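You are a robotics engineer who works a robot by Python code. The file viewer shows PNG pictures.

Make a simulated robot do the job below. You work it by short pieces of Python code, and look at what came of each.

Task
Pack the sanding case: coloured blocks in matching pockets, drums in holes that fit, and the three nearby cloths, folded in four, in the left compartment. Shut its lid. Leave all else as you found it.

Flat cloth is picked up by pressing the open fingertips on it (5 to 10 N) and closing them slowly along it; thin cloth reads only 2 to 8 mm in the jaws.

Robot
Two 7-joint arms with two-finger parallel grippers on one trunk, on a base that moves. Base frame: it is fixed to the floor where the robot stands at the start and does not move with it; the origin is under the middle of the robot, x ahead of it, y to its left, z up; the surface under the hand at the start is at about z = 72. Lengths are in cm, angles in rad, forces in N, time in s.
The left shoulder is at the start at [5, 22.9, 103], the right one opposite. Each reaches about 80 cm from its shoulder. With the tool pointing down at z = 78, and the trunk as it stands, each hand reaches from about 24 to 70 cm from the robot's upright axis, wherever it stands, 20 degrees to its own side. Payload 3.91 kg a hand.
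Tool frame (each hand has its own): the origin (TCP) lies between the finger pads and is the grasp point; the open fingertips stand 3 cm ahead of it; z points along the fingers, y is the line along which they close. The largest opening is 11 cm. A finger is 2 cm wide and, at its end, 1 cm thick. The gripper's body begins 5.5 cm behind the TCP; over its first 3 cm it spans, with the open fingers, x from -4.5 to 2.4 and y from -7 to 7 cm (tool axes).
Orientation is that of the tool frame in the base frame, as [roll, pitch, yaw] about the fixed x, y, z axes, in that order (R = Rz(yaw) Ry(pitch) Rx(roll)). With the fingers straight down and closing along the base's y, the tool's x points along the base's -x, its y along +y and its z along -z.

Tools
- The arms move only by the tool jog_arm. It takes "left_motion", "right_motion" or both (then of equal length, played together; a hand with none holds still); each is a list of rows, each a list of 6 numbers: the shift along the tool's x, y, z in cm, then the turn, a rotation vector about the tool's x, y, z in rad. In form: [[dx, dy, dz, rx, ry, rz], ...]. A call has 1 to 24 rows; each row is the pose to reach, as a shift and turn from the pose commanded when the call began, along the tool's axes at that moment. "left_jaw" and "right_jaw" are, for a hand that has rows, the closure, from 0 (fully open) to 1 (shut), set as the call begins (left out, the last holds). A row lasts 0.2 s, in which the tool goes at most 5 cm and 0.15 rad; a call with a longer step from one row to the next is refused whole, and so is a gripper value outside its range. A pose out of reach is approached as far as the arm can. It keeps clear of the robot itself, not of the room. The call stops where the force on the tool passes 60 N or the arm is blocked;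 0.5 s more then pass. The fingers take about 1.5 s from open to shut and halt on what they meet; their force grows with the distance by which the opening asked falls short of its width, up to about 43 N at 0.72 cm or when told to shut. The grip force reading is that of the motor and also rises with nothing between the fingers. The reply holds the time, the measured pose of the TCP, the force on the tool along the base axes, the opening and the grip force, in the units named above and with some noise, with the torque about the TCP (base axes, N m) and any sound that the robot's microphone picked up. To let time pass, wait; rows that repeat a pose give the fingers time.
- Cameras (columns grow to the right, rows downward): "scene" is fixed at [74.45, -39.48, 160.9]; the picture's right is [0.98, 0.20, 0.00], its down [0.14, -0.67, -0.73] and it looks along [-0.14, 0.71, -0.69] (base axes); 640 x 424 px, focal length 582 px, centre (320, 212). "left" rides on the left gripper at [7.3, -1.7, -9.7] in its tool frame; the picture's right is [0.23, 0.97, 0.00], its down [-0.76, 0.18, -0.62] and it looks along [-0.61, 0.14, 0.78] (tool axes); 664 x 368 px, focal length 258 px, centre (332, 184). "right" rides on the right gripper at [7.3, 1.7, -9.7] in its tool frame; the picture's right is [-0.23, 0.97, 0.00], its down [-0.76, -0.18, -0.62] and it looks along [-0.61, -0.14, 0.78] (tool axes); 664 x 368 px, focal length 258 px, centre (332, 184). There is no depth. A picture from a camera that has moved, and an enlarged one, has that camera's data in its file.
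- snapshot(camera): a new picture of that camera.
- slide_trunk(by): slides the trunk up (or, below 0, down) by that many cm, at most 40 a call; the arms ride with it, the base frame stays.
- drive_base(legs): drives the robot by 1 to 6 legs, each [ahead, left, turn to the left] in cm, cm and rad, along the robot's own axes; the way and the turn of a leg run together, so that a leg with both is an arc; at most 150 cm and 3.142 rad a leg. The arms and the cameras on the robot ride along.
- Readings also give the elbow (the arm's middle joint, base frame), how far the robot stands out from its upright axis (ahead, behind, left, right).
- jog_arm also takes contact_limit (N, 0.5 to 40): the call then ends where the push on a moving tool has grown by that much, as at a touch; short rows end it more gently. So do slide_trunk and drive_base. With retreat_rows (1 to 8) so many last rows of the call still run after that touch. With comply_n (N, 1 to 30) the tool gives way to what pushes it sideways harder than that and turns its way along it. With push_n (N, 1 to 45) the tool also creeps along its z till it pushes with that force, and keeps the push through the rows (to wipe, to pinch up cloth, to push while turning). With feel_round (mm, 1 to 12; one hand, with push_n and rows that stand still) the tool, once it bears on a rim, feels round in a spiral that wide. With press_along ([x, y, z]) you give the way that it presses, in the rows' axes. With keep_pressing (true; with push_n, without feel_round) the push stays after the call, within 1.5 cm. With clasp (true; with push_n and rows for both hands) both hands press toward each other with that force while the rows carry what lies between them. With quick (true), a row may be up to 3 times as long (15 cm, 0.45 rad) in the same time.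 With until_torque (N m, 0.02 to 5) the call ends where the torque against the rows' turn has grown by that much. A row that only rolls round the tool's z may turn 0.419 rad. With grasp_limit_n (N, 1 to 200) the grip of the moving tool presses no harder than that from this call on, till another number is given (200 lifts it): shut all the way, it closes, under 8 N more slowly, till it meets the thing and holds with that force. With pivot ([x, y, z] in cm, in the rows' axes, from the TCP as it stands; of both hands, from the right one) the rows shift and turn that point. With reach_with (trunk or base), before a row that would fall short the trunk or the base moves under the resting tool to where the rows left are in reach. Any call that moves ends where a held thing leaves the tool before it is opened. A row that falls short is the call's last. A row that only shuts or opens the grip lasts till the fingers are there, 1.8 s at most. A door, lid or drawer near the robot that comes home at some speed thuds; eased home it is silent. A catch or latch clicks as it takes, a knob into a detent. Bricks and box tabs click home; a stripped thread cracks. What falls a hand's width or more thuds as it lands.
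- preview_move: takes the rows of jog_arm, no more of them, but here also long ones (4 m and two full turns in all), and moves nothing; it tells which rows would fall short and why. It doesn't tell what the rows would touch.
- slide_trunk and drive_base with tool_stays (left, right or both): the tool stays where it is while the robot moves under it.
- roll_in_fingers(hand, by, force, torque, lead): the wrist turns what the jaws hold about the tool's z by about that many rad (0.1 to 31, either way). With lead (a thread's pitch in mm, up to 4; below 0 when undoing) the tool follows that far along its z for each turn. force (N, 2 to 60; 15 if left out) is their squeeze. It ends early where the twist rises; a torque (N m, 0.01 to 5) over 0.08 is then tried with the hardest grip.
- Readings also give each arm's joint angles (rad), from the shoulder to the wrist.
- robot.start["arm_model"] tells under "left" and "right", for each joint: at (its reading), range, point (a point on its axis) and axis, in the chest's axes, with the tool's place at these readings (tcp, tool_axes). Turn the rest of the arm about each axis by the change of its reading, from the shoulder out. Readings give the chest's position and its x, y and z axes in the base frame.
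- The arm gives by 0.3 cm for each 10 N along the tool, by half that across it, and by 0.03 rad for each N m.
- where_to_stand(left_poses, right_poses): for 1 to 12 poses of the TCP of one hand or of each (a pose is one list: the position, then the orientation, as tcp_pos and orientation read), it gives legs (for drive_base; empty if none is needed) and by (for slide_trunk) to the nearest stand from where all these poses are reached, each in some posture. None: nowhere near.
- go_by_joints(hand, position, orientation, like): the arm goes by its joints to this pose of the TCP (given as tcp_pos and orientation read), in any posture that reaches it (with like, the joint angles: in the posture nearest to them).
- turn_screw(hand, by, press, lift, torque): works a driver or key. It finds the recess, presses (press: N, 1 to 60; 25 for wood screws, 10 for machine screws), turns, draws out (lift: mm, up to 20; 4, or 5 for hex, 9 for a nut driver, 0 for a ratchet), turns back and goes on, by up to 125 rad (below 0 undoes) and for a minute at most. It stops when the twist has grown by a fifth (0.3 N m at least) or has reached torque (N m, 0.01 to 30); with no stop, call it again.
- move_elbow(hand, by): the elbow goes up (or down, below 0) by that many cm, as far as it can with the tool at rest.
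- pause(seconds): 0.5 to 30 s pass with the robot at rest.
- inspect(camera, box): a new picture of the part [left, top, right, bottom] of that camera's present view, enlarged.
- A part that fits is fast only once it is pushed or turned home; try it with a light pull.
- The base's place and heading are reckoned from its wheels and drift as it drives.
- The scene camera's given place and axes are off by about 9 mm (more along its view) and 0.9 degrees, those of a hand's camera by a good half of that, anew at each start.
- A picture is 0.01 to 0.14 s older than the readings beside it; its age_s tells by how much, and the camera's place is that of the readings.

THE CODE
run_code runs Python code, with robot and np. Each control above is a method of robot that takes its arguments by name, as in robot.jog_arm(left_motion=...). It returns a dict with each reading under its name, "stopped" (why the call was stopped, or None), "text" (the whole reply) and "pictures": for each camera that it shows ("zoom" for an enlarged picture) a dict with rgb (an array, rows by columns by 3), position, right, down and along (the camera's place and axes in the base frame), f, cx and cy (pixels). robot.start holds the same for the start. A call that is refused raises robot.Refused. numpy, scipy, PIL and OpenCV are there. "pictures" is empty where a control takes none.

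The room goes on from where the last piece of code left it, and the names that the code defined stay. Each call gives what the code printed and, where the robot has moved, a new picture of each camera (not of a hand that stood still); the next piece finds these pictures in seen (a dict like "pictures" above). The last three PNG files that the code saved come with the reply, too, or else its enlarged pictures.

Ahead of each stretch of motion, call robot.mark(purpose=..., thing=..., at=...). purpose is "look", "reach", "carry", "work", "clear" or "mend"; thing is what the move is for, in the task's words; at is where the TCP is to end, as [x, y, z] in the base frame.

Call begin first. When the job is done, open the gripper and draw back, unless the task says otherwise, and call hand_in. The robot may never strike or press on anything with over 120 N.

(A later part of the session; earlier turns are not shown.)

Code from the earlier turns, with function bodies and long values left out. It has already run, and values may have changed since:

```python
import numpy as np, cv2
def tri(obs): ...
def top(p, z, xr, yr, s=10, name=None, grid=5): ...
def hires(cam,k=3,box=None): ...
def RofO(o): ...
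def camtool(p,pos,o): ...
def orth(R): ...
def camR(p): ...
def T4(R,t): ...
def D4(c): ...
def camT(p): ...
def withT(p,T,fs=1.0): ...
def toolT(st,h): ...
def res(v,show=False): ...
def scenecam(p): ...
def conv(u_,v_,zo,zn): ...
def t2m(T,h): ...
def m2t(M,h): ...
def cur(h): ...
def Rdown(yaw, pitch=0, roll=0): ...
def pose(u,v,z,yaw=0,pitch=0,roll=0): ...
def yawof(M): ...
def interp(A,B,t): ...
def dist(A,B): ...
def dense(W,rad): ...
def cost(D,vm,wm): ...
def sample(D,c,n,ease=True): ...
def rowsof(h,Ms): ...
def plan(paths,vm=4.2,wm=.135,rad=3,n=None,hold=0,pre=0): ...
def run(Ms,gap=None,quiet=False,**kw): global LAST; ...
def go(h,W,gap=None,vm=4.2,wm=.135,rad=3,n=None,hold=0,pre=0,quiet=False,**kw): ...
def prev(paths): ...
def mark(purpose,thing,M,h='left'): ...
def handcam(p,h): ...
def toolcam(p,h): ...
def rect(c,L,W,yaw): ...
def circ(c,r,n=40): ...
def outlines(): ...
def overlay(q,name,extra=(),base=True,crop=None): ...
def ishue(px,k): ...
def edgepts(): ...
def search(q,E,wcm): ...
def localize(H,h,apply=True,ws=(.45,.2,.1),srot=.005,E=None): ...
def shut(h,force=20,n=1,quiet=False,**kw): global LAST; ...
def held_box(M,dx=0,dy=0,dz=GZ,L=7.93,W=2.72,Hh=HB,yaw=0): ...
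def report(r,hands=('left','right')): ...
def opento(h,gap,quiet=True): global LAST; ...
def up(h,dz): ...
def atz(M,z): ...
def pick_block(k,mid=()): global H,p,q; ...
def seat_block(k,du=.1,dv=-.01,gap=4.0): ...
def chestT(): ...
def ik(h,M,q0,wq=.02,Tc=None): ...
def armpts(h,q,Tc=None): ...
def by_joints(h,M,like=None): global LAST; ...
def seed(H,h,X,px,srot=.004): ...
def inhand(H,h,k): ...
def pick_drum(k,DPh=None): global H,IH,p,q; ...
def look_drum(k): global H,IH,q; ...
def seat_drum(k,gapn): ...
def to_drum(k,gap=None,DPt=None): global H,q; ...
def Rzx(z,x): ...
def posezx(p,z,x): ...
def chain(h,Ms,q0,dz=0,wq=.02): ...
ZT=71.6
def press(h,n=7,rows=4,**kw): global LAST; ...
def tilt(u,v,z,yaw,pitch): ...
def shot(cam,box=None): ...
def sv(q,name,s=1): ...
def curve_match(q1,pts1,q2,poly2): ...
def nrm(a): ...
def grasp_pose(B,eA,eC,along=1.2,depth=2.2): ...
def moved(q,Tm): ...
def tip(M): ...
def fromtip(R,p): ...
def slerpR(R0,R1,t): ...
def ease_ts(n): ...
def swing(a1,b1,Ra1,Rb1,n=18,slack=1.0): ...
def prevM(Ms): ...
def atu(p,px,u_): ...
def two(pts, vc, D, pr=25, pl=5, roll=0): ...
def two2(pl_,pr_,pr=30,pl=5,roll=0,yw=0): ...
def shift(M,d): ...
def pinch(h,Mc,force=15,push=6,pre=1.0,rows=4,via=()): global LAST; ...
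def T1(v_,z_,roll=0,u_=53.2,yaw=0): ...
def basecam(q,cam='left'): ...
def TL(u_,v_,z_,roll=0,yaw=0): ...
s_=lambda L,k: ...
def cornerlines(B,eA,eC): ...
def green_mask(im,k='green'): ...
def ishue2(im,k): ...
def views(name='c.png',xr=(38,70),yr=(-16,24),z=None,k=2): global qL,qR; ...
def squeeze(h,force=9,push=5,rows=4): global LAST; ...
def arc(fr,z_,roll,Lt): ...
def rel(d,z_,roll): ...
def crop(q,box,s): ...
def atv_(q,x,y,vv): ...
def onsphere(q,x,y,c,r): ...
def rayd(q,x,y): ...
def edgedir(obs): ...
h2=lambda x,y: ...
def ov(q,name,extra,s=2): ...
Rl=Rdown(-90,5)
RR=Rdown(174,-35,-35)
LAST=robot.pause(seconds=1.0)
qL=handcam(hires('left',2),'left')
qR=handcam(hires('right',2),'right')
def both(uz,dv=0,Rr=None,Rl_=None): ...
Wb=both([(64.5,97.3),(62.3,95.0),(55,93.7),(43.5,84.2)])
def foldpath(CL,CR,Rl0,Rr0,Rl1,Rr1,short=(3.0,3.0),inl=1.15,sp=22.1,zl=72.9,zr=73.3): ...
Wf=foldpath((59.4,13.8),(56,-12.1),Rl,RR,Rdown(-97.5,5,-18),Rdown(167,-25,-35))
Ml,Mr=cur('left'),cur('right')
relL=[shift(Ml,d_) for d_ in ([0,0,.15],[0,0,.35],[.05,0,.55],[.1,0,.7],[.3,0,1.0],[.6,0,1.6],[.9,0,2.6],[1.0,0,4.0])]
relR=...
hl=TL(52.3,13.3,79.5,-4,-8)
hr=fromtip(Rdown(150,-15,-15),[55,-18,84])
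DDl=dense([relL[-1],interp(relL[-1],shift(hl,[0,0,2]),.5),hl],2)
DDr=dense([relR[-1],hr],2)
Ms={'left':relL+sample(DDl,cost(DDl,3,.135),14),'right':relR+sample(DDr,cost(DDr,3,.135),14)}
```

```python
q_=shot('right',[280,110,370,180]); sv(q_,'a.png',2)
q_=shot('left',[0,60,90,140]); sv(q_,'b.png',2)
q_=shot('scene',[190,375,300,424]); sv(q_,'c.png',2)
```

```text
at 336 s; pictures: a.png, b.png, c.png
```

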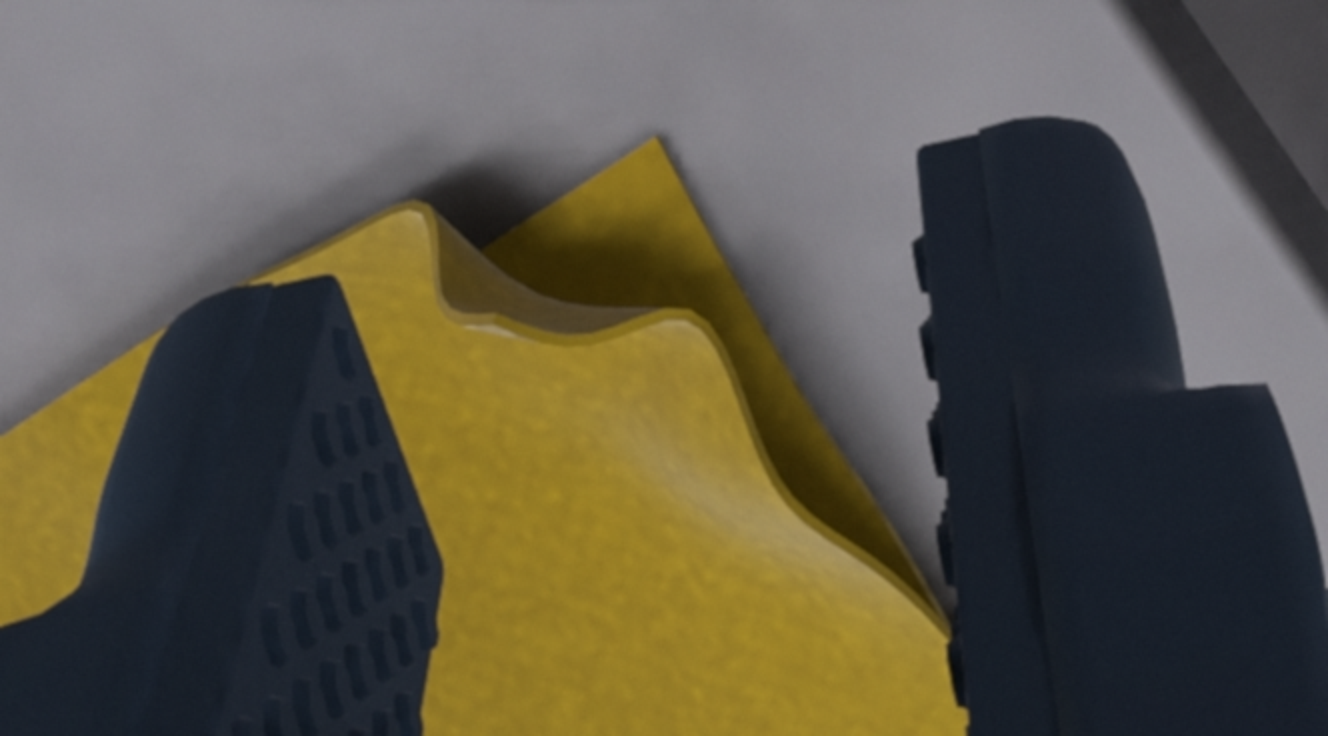

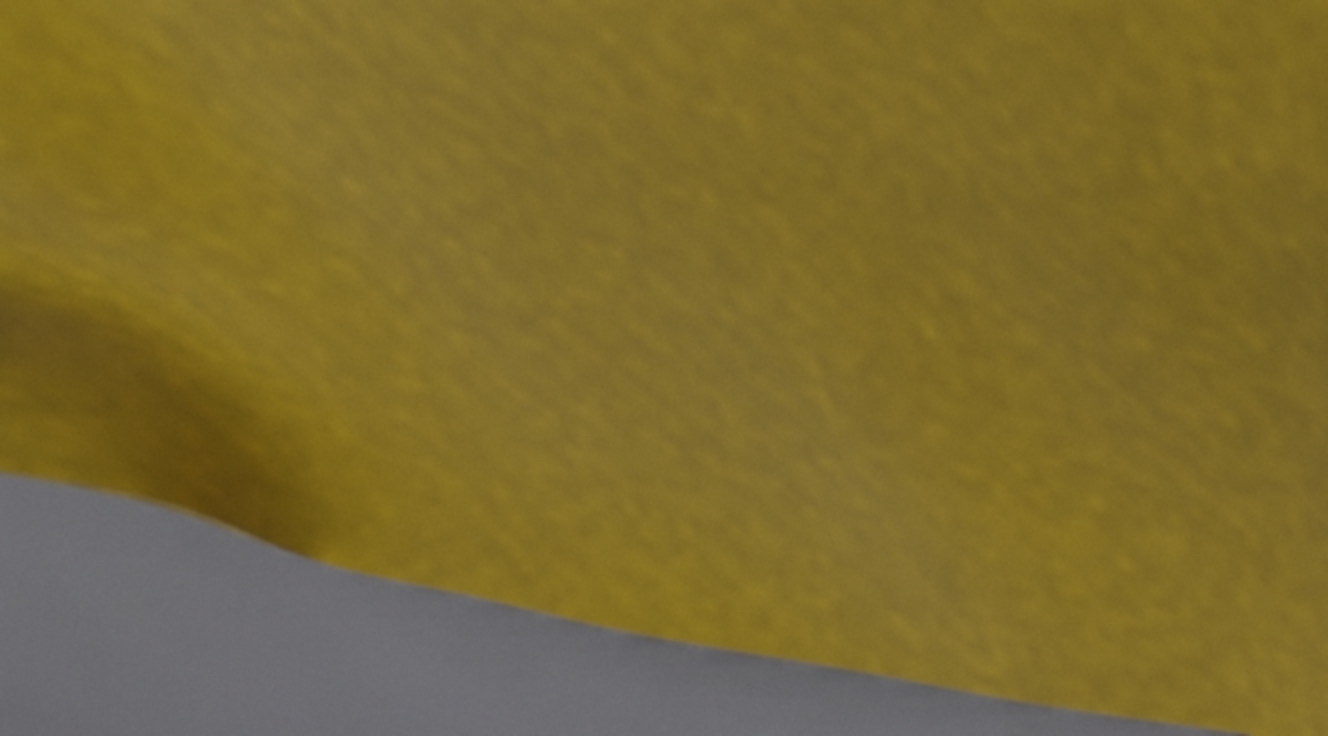

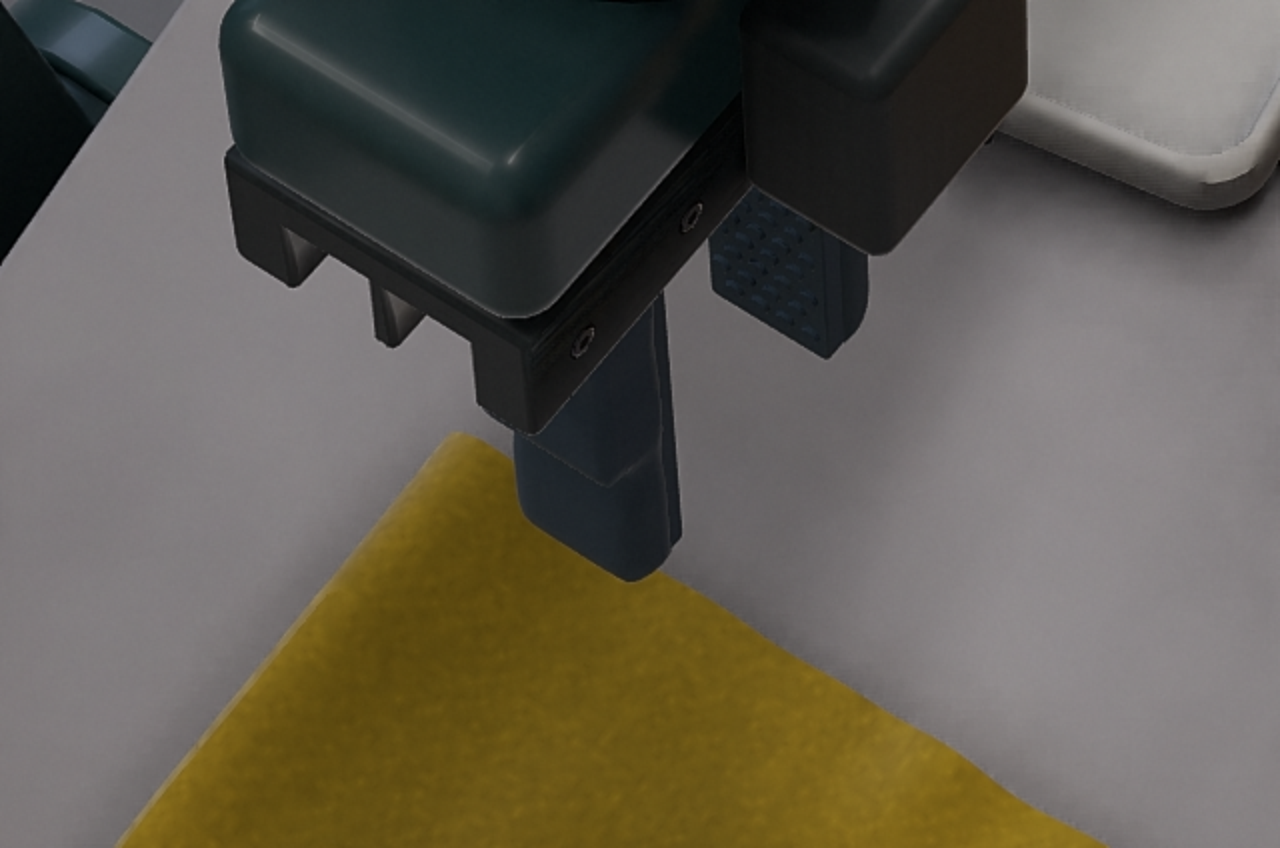

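```python
Mc=fromtip(Rdown(-6.5,0,-4),[52.85,12.55,ZT+.5])
mark('reach','yellow cloth',Mc,'left')
go('left',[shift(Mc,[0,0,.7])],vm=2.5,rad=1.5)
press('left',5,rows=6)
sv(shot('left',[230,50,430,200]),'a.png',2)
```

```text
left pos [52.87 12.8  75.83] yaw -6.5 z [-0.007 -0.072 -0.997] F [-0.2, -0.2, -0.6] gap 2.99 grip 0.0 q [ 1.45  0.51 -1.95  1.68  1.43 -1.08  1.4 ]
   | time_s: 337.5
left pos [52.92 12.75 74.98] yaw -6.6 z [-0.005 -0.07  -0.998] F [-0.9, 1.5, 6.9] gap 2.99 grip 0.1 q [ 1.44  0.5  -1.96  1.66  1.41 -1.07  1.4 ]
   | time_s: 338.8
at 339 s; pictures: scene, left, a.png
```

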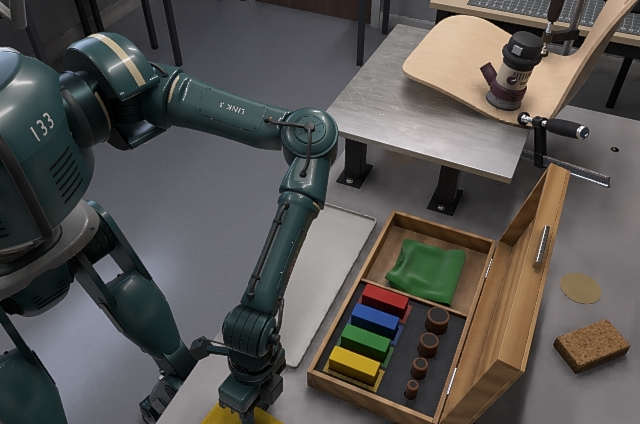

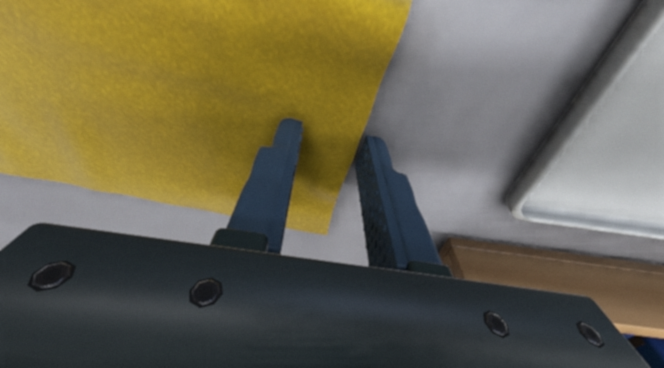

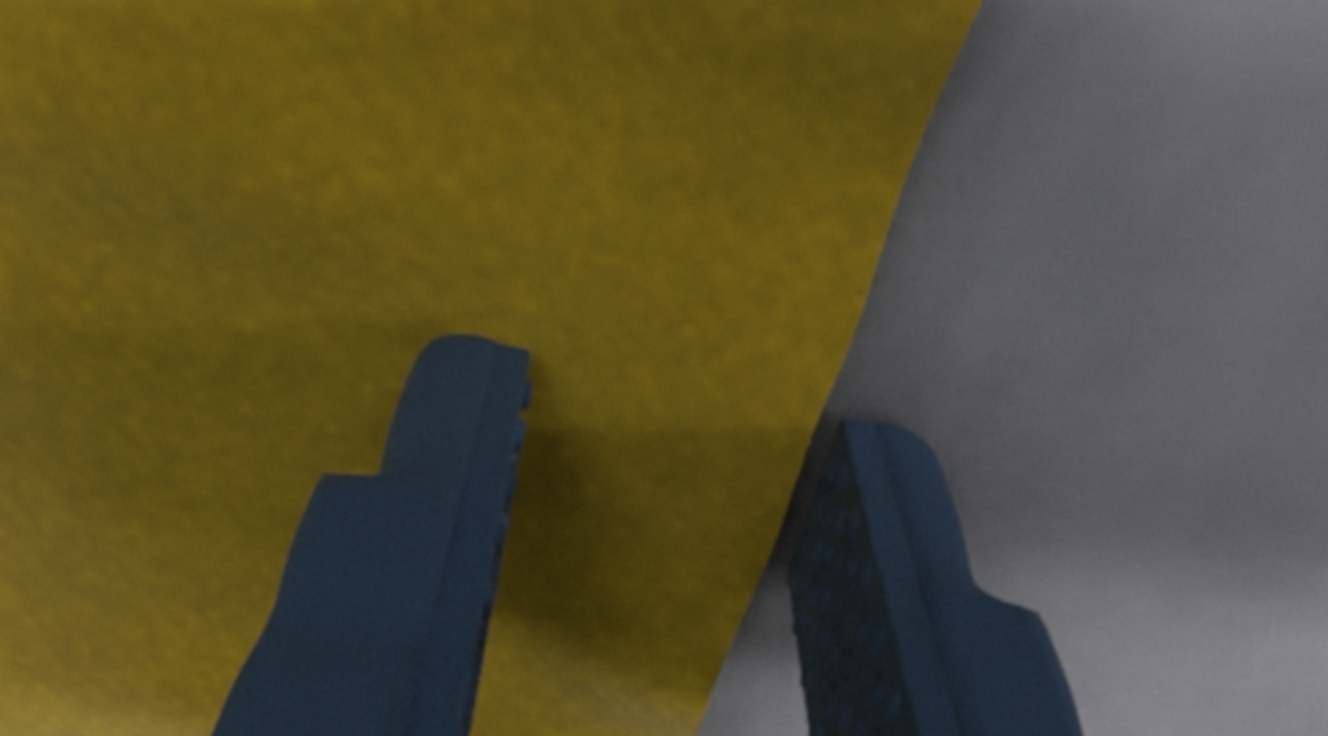

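```python
LAST=robot.jog_arm(left_motion=[[0,-d_,0,0,0,0] for d_ in (.05,.2,.35,.5,.6,.6)],left_jaw=1.0,push_n=5,grasp_limit_n=11);report(LAST,['left'])
LAST=robot.pause(seconds=.5);report(LAST,['left'])
sv(shot('left',[230,50,430,200]),'a.png',2)
sv(shot('scene',[200,375,300,424]),'b.png',2)
```

```text
left pos [52.86 12.11 74.94] yaw -6.5 z [-0.002 -0.072 -0.997] F [-0.3, 0.8, 4.2] gap 0.7 grip 7.2 q [ 1.43  0.48 -1.95  1.65  1.41 -1.07  1.41]
   | time_s: 341.8
left pos [52.85 12.1  74.94] yaw -6.5 z [-0.002 -0.072 -0.997] F [-0.1, 0.9, 4.2] gap 0.7 grip 7.5 q [ 1.43  0.48 -1.95  1.65  1.41 -1.07  1.41]
   | time_s: 342.3
at 342 s; pictures: scene, left, a.png, b.png
```

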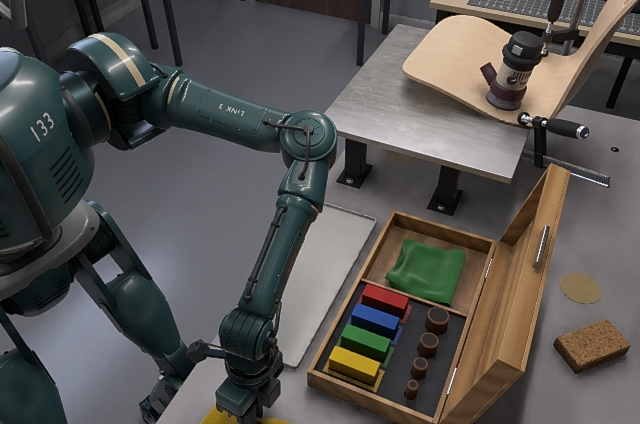

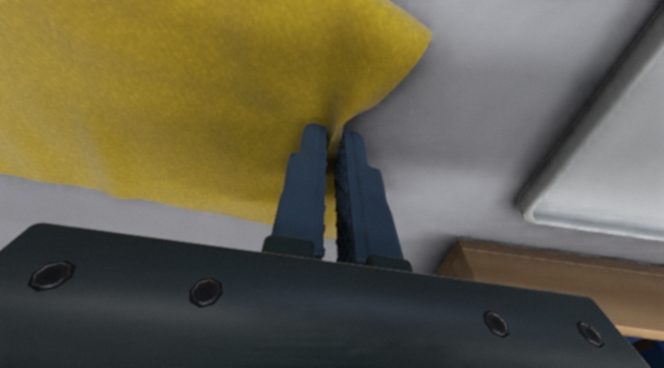

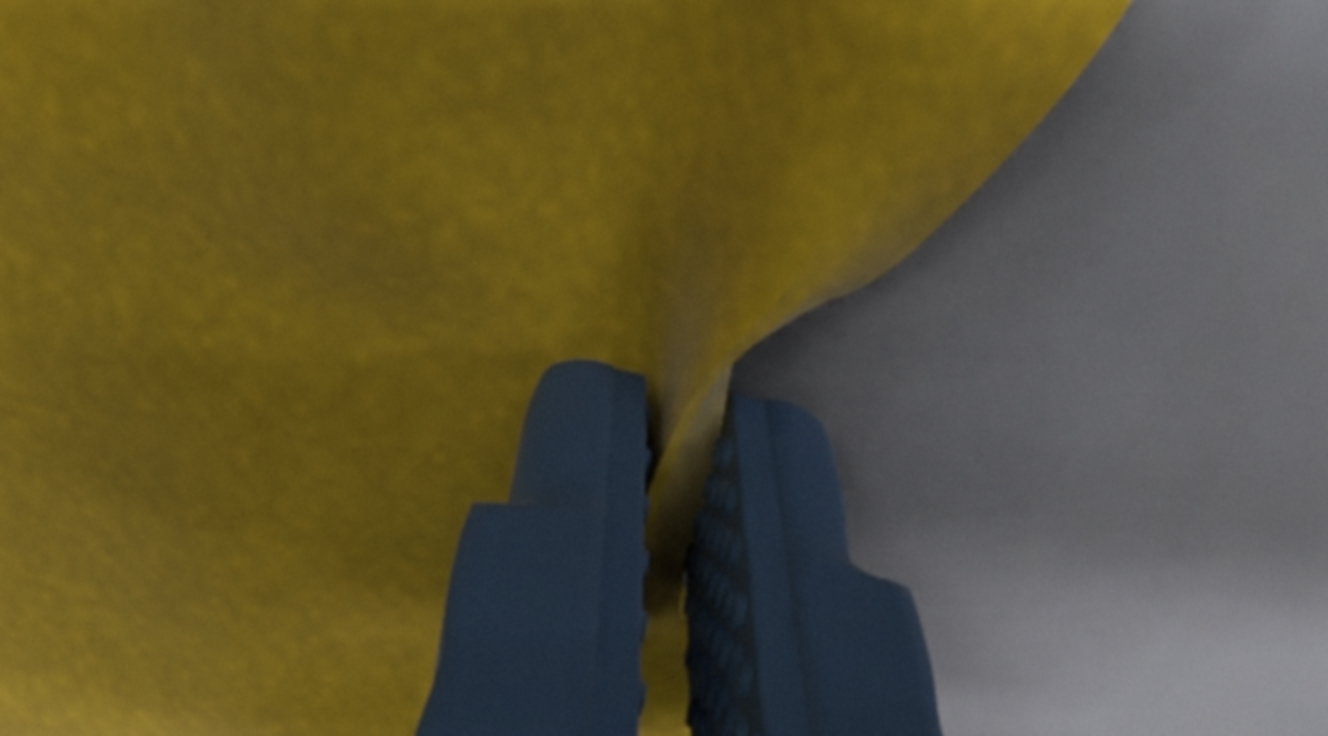

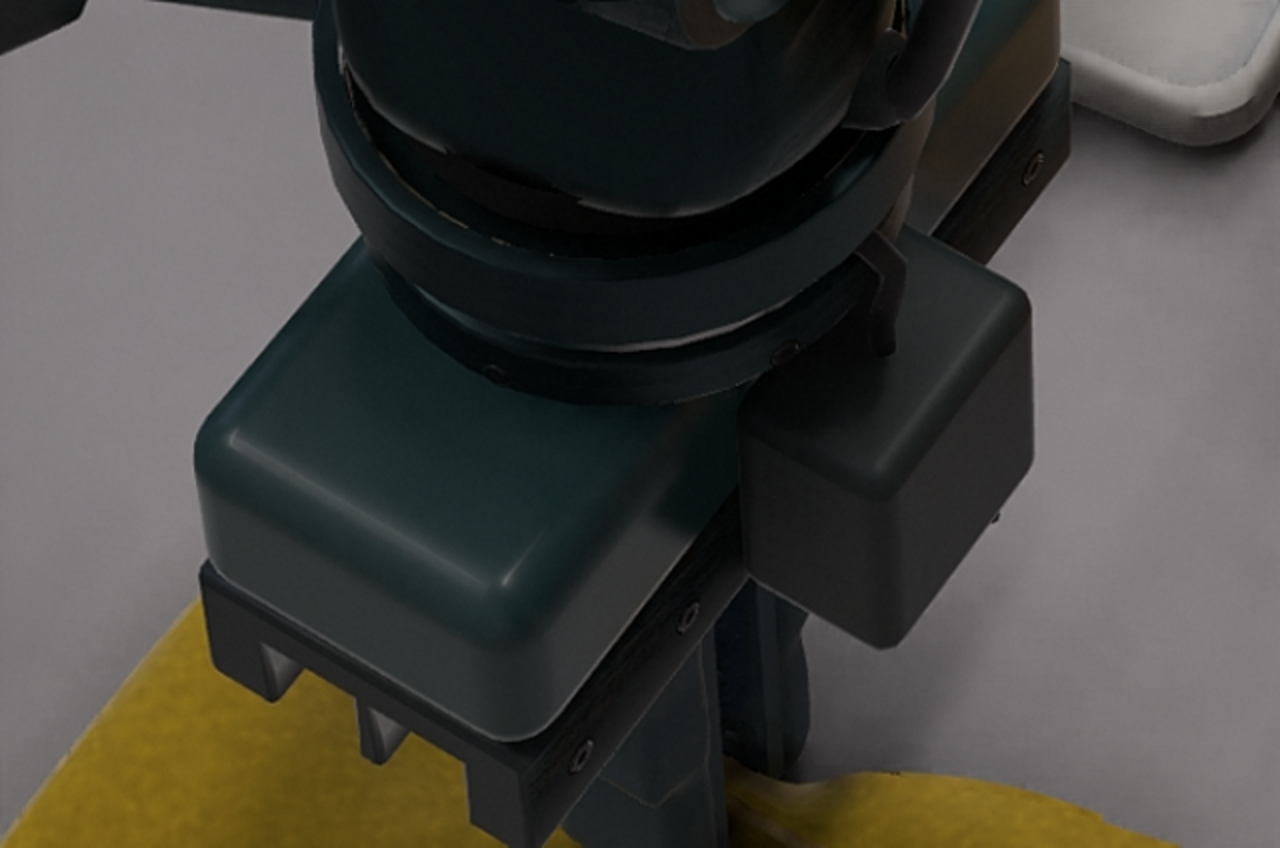

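```python
shut('left',14)
mark('carry','yellow cloth',np.array([61.8,52.6,106.5]),'left')
go('left',[TL(52.8,11.7,75.5,-3,-6.5),TL(52.6,10.8,81,0,-6.5)],vm=2.4,rad=1.5)
sv(shot('left',[200,20,470,200]),'a.png',2)
sv(shot('scene',[180,360,300,424]),'b.png',2)
sv(shot('right',[150,90,400,250]),'c.png',2)
```

```text
left pos [52.86 12.1  74.95] yaw -6.5 z [-0.004 -0.069 -0.998] F [-0.2, 0.7, 6.0] gap 0.47 grip 27.8 q [ 1.43  0.48 -1.95  1.65  1.41 -1.08  1.41]
   | time_s: 342.9
left pos [52.6  10.87 83.75] yaw -6.4 z [-0.005 -0.001 -1.   ] F [-0.2, -0.1, -0.8] gap 0.52 grip 14.2 q [ 1.6   0.46 -1.87  1.72  1.56 -1.28  1.44]
   | time_s: 344.6
at 345 s; pictures: scene, left, a.png, b.png, c.png
```

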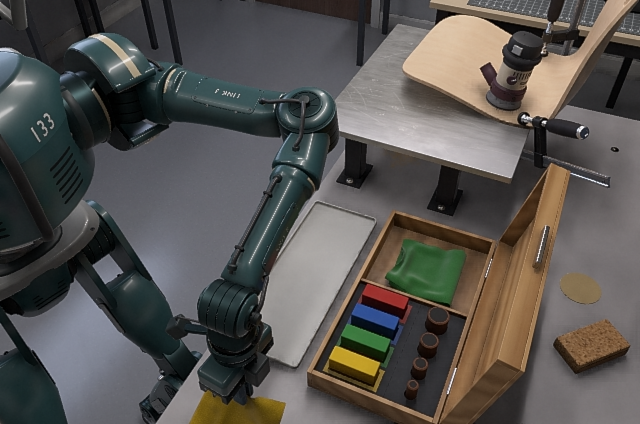

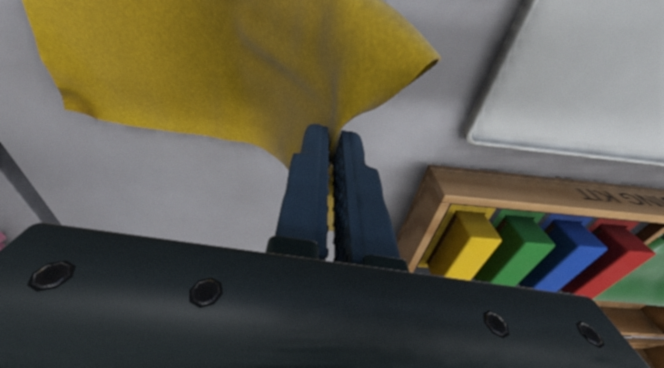

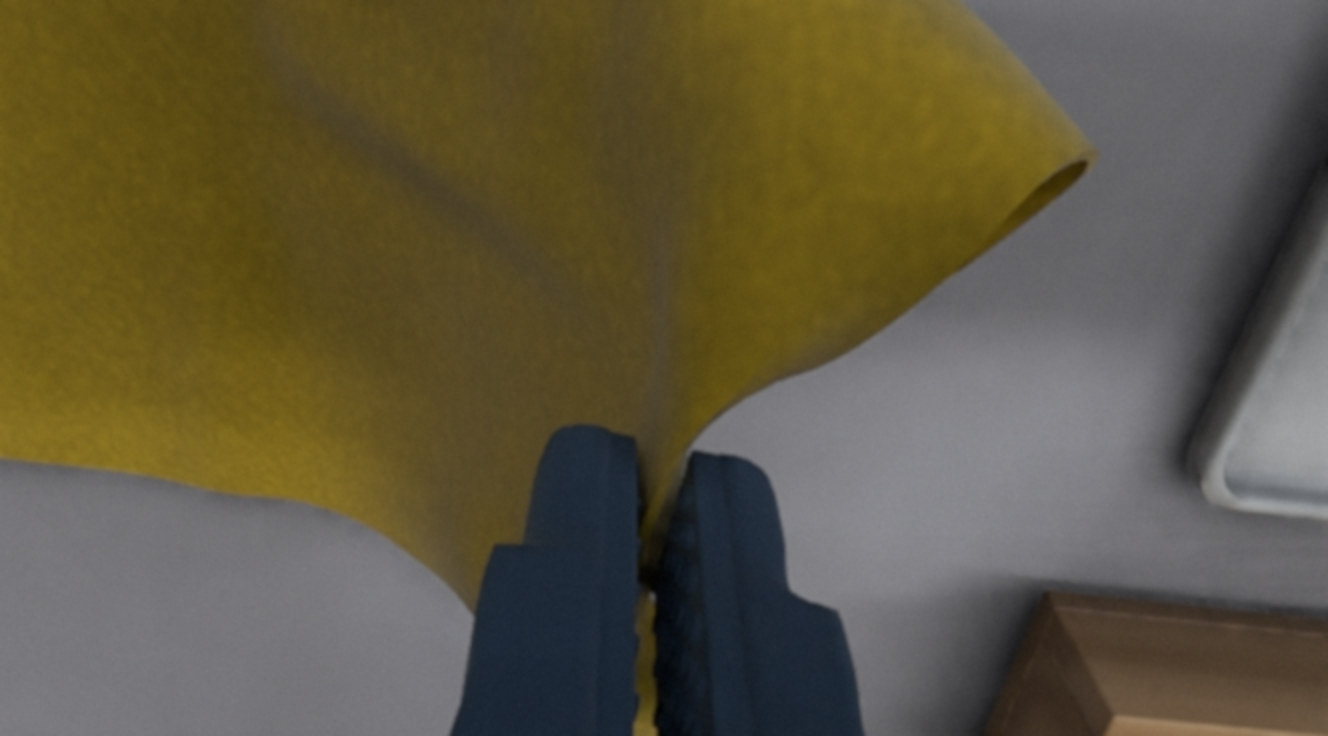

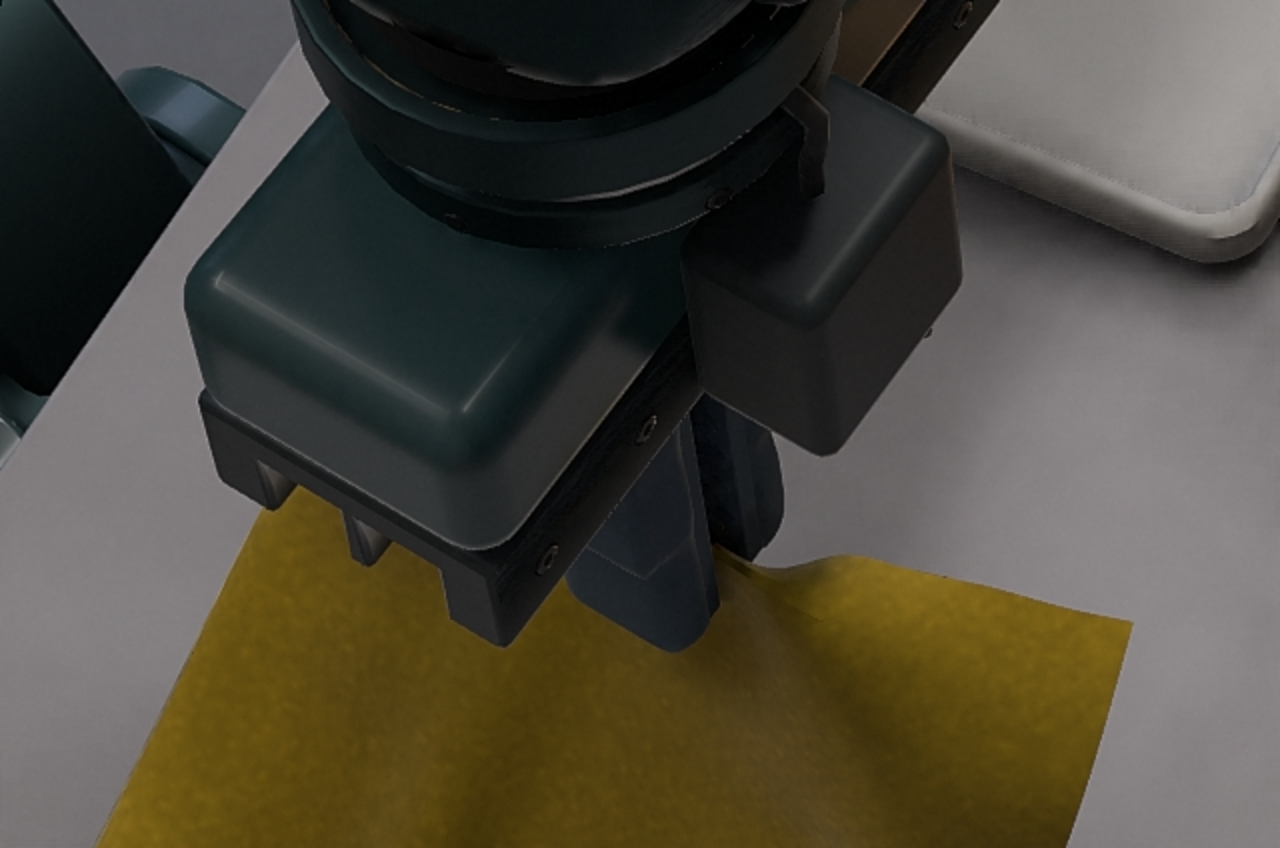

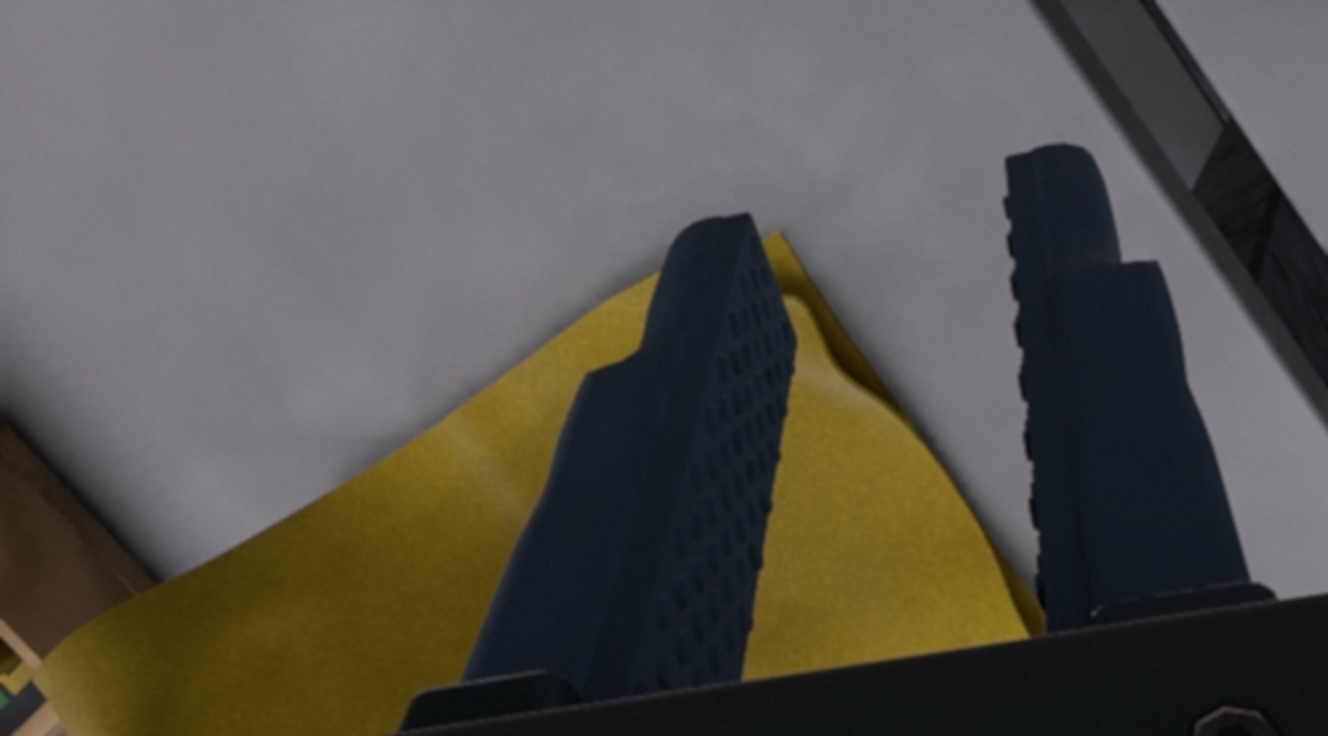

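```python
WL=[TL(52.4,8.5,89,0,-6),TL(52.3,9,97,0,-5),TL(52.3,16,101,0,5),TL(52.3,27,103,0,28),TL(54.5,44,103.8,0,70),TL(61.8,52.6,103.8,0,90)]
WR=[pose(55,-23,91,70,5),pose(59,-28,89,-20,25)]
chain('right',WR,LAST['right_joint angles'])
Ms=plan({'left':WL,'right':WR},vm=3.4,wm=.14,rad=4,n=24)
prevM(Ms)
mark('carry','yellow cloth',WL[-1],'left')
run(Ms,gap={'right':4.5})
LAST=robot.pause(seconds=1.0)
qS=shot('scene',[300,80,520,330]); sv(qS,'a.png',2)
qL=handcam(hires('left',2),'left'); sv(qL,'b.png')
qR=handcam(hires('right',2),'right'); sv(qR,'c.png')
```

```text
[ 55. -23.  91.] q [ 1.53  0.68 -1.56  1.29  1.62 -1.5  -0.92] err 0.00 elbow [ 25. -32. 110.]
   [ 59. -28.  89.] q [ 1.36  0.77 -1.41  1.42  1.13 -1.23  0.73] err 0.00 elbow [ 22. -33. 107.]
every row is in reach
left pos [ 61.74  52.59 106.84] yaw 90.0 z [ 0.004 -0.001 -1.   ] F [1.0, 0.2, -0.4] gap 0.47 grip 12.4 q [ 2.1   1.38 -1.73  1.52  1.65 -1.93  2.03]
right pos [ 58.95 -28.03  88.95] yaw -20.2 z [ 0.395 -0.148 -0.907] F [0.4, 0.4, 0.0] gap 4.47 grip 0.0 q [ 1.41  0.78 -1.49  1.42  1.17 -1.19  0.75]
   | time_s: 349.9
at 351 s; pictures: scene, right, left, a.png, b.png, c.png
```

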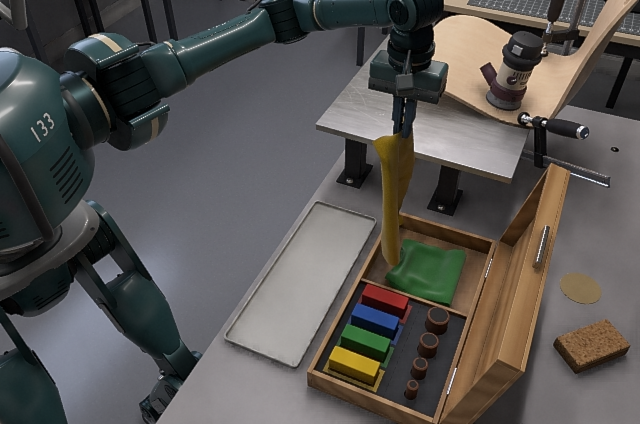

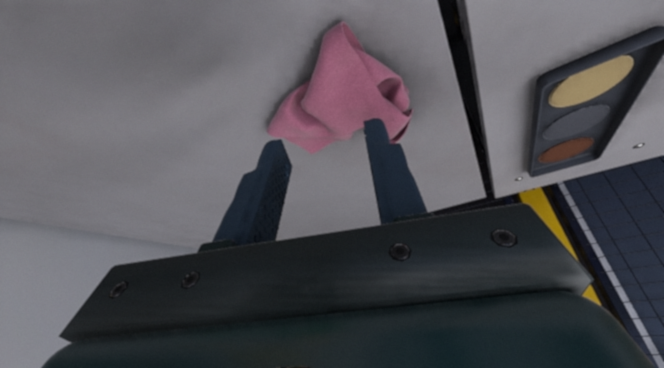

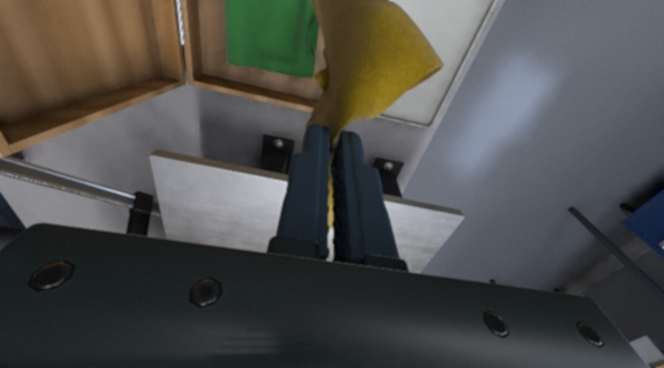

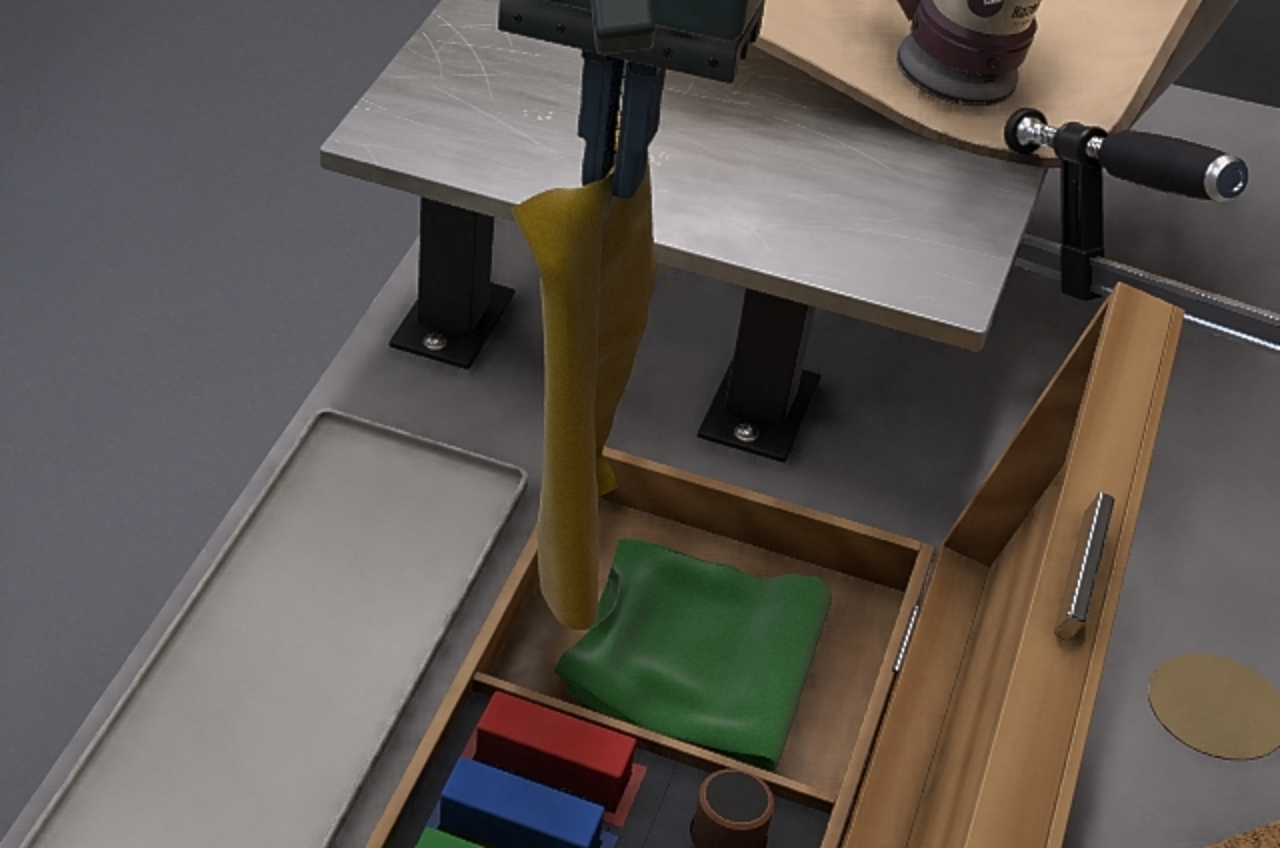

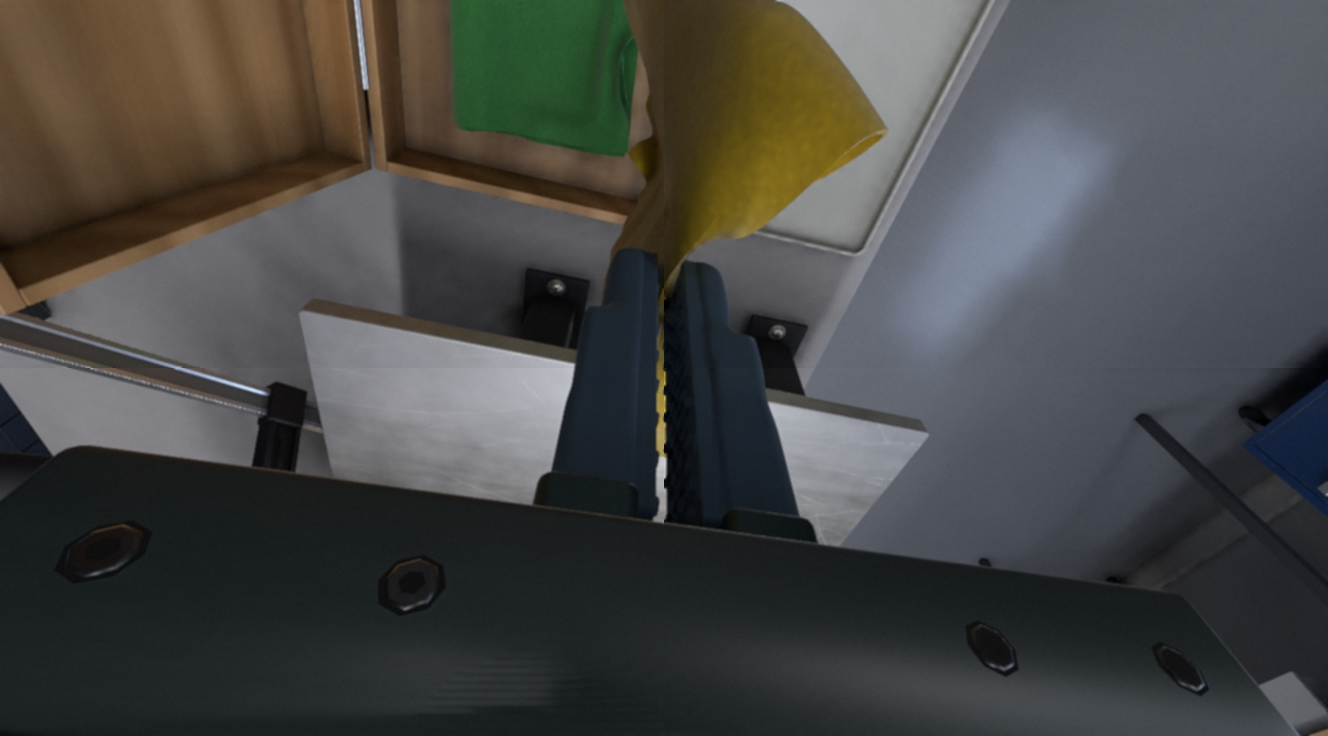

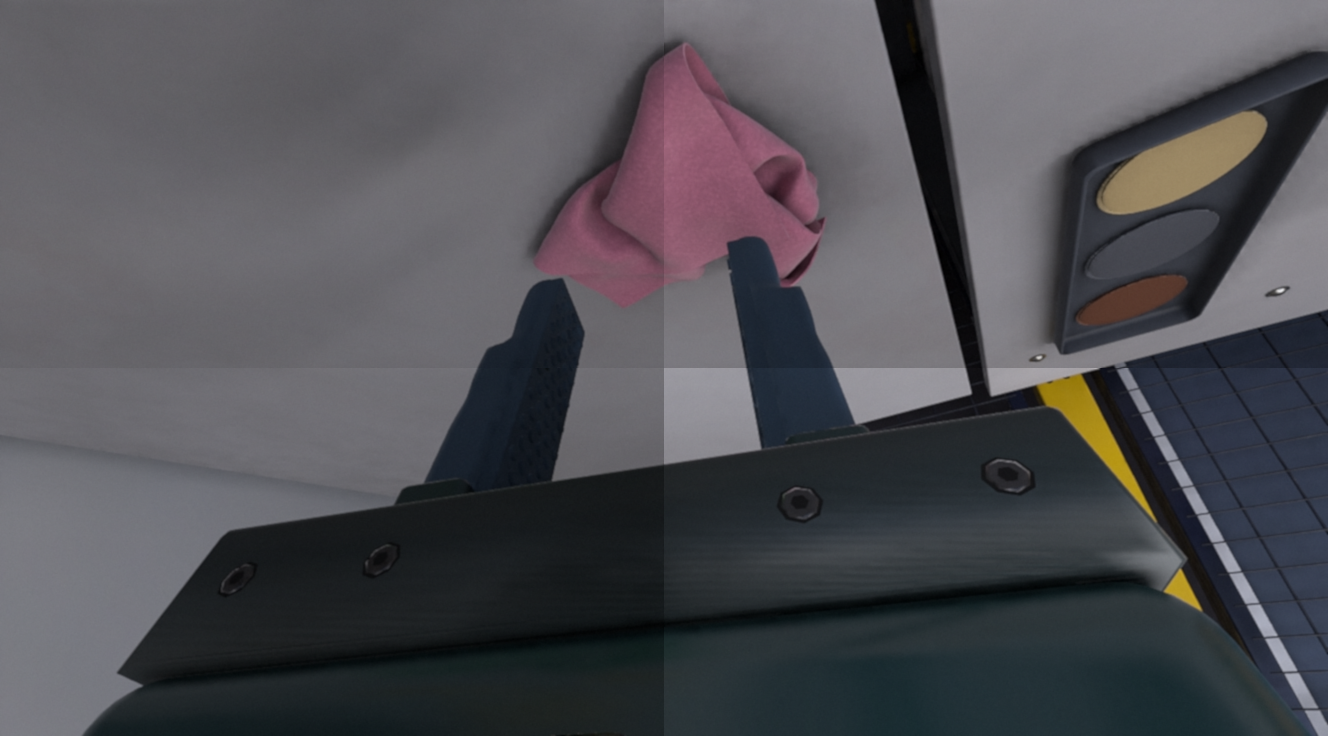

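```python
for vv in (45,46,47): print(np.round(atv_(qS,583/2,630/2,vv),2))
print(tri([(qS,614/2,487/2),(qL,629,152)]))
qP=shot('right',[255,10,425,165]); sv(qP,'a.png',2)
top(qR,ZT+1.5,(56,84),(-48,-20),28,'c.png',2)
q_=shot('scene',[350,200,450,290]); sv(q_,'b.png',2)
```

```text
[64.7  45.   79.67]
[64.46 46.   78.49]
[64.21 47.   77.31]
(array([62.875, 56.487, 79.378]), [0.22748646271362744, 0.22748646271360323])
at 351 s; pictures: a.png, c.png, b.png
```

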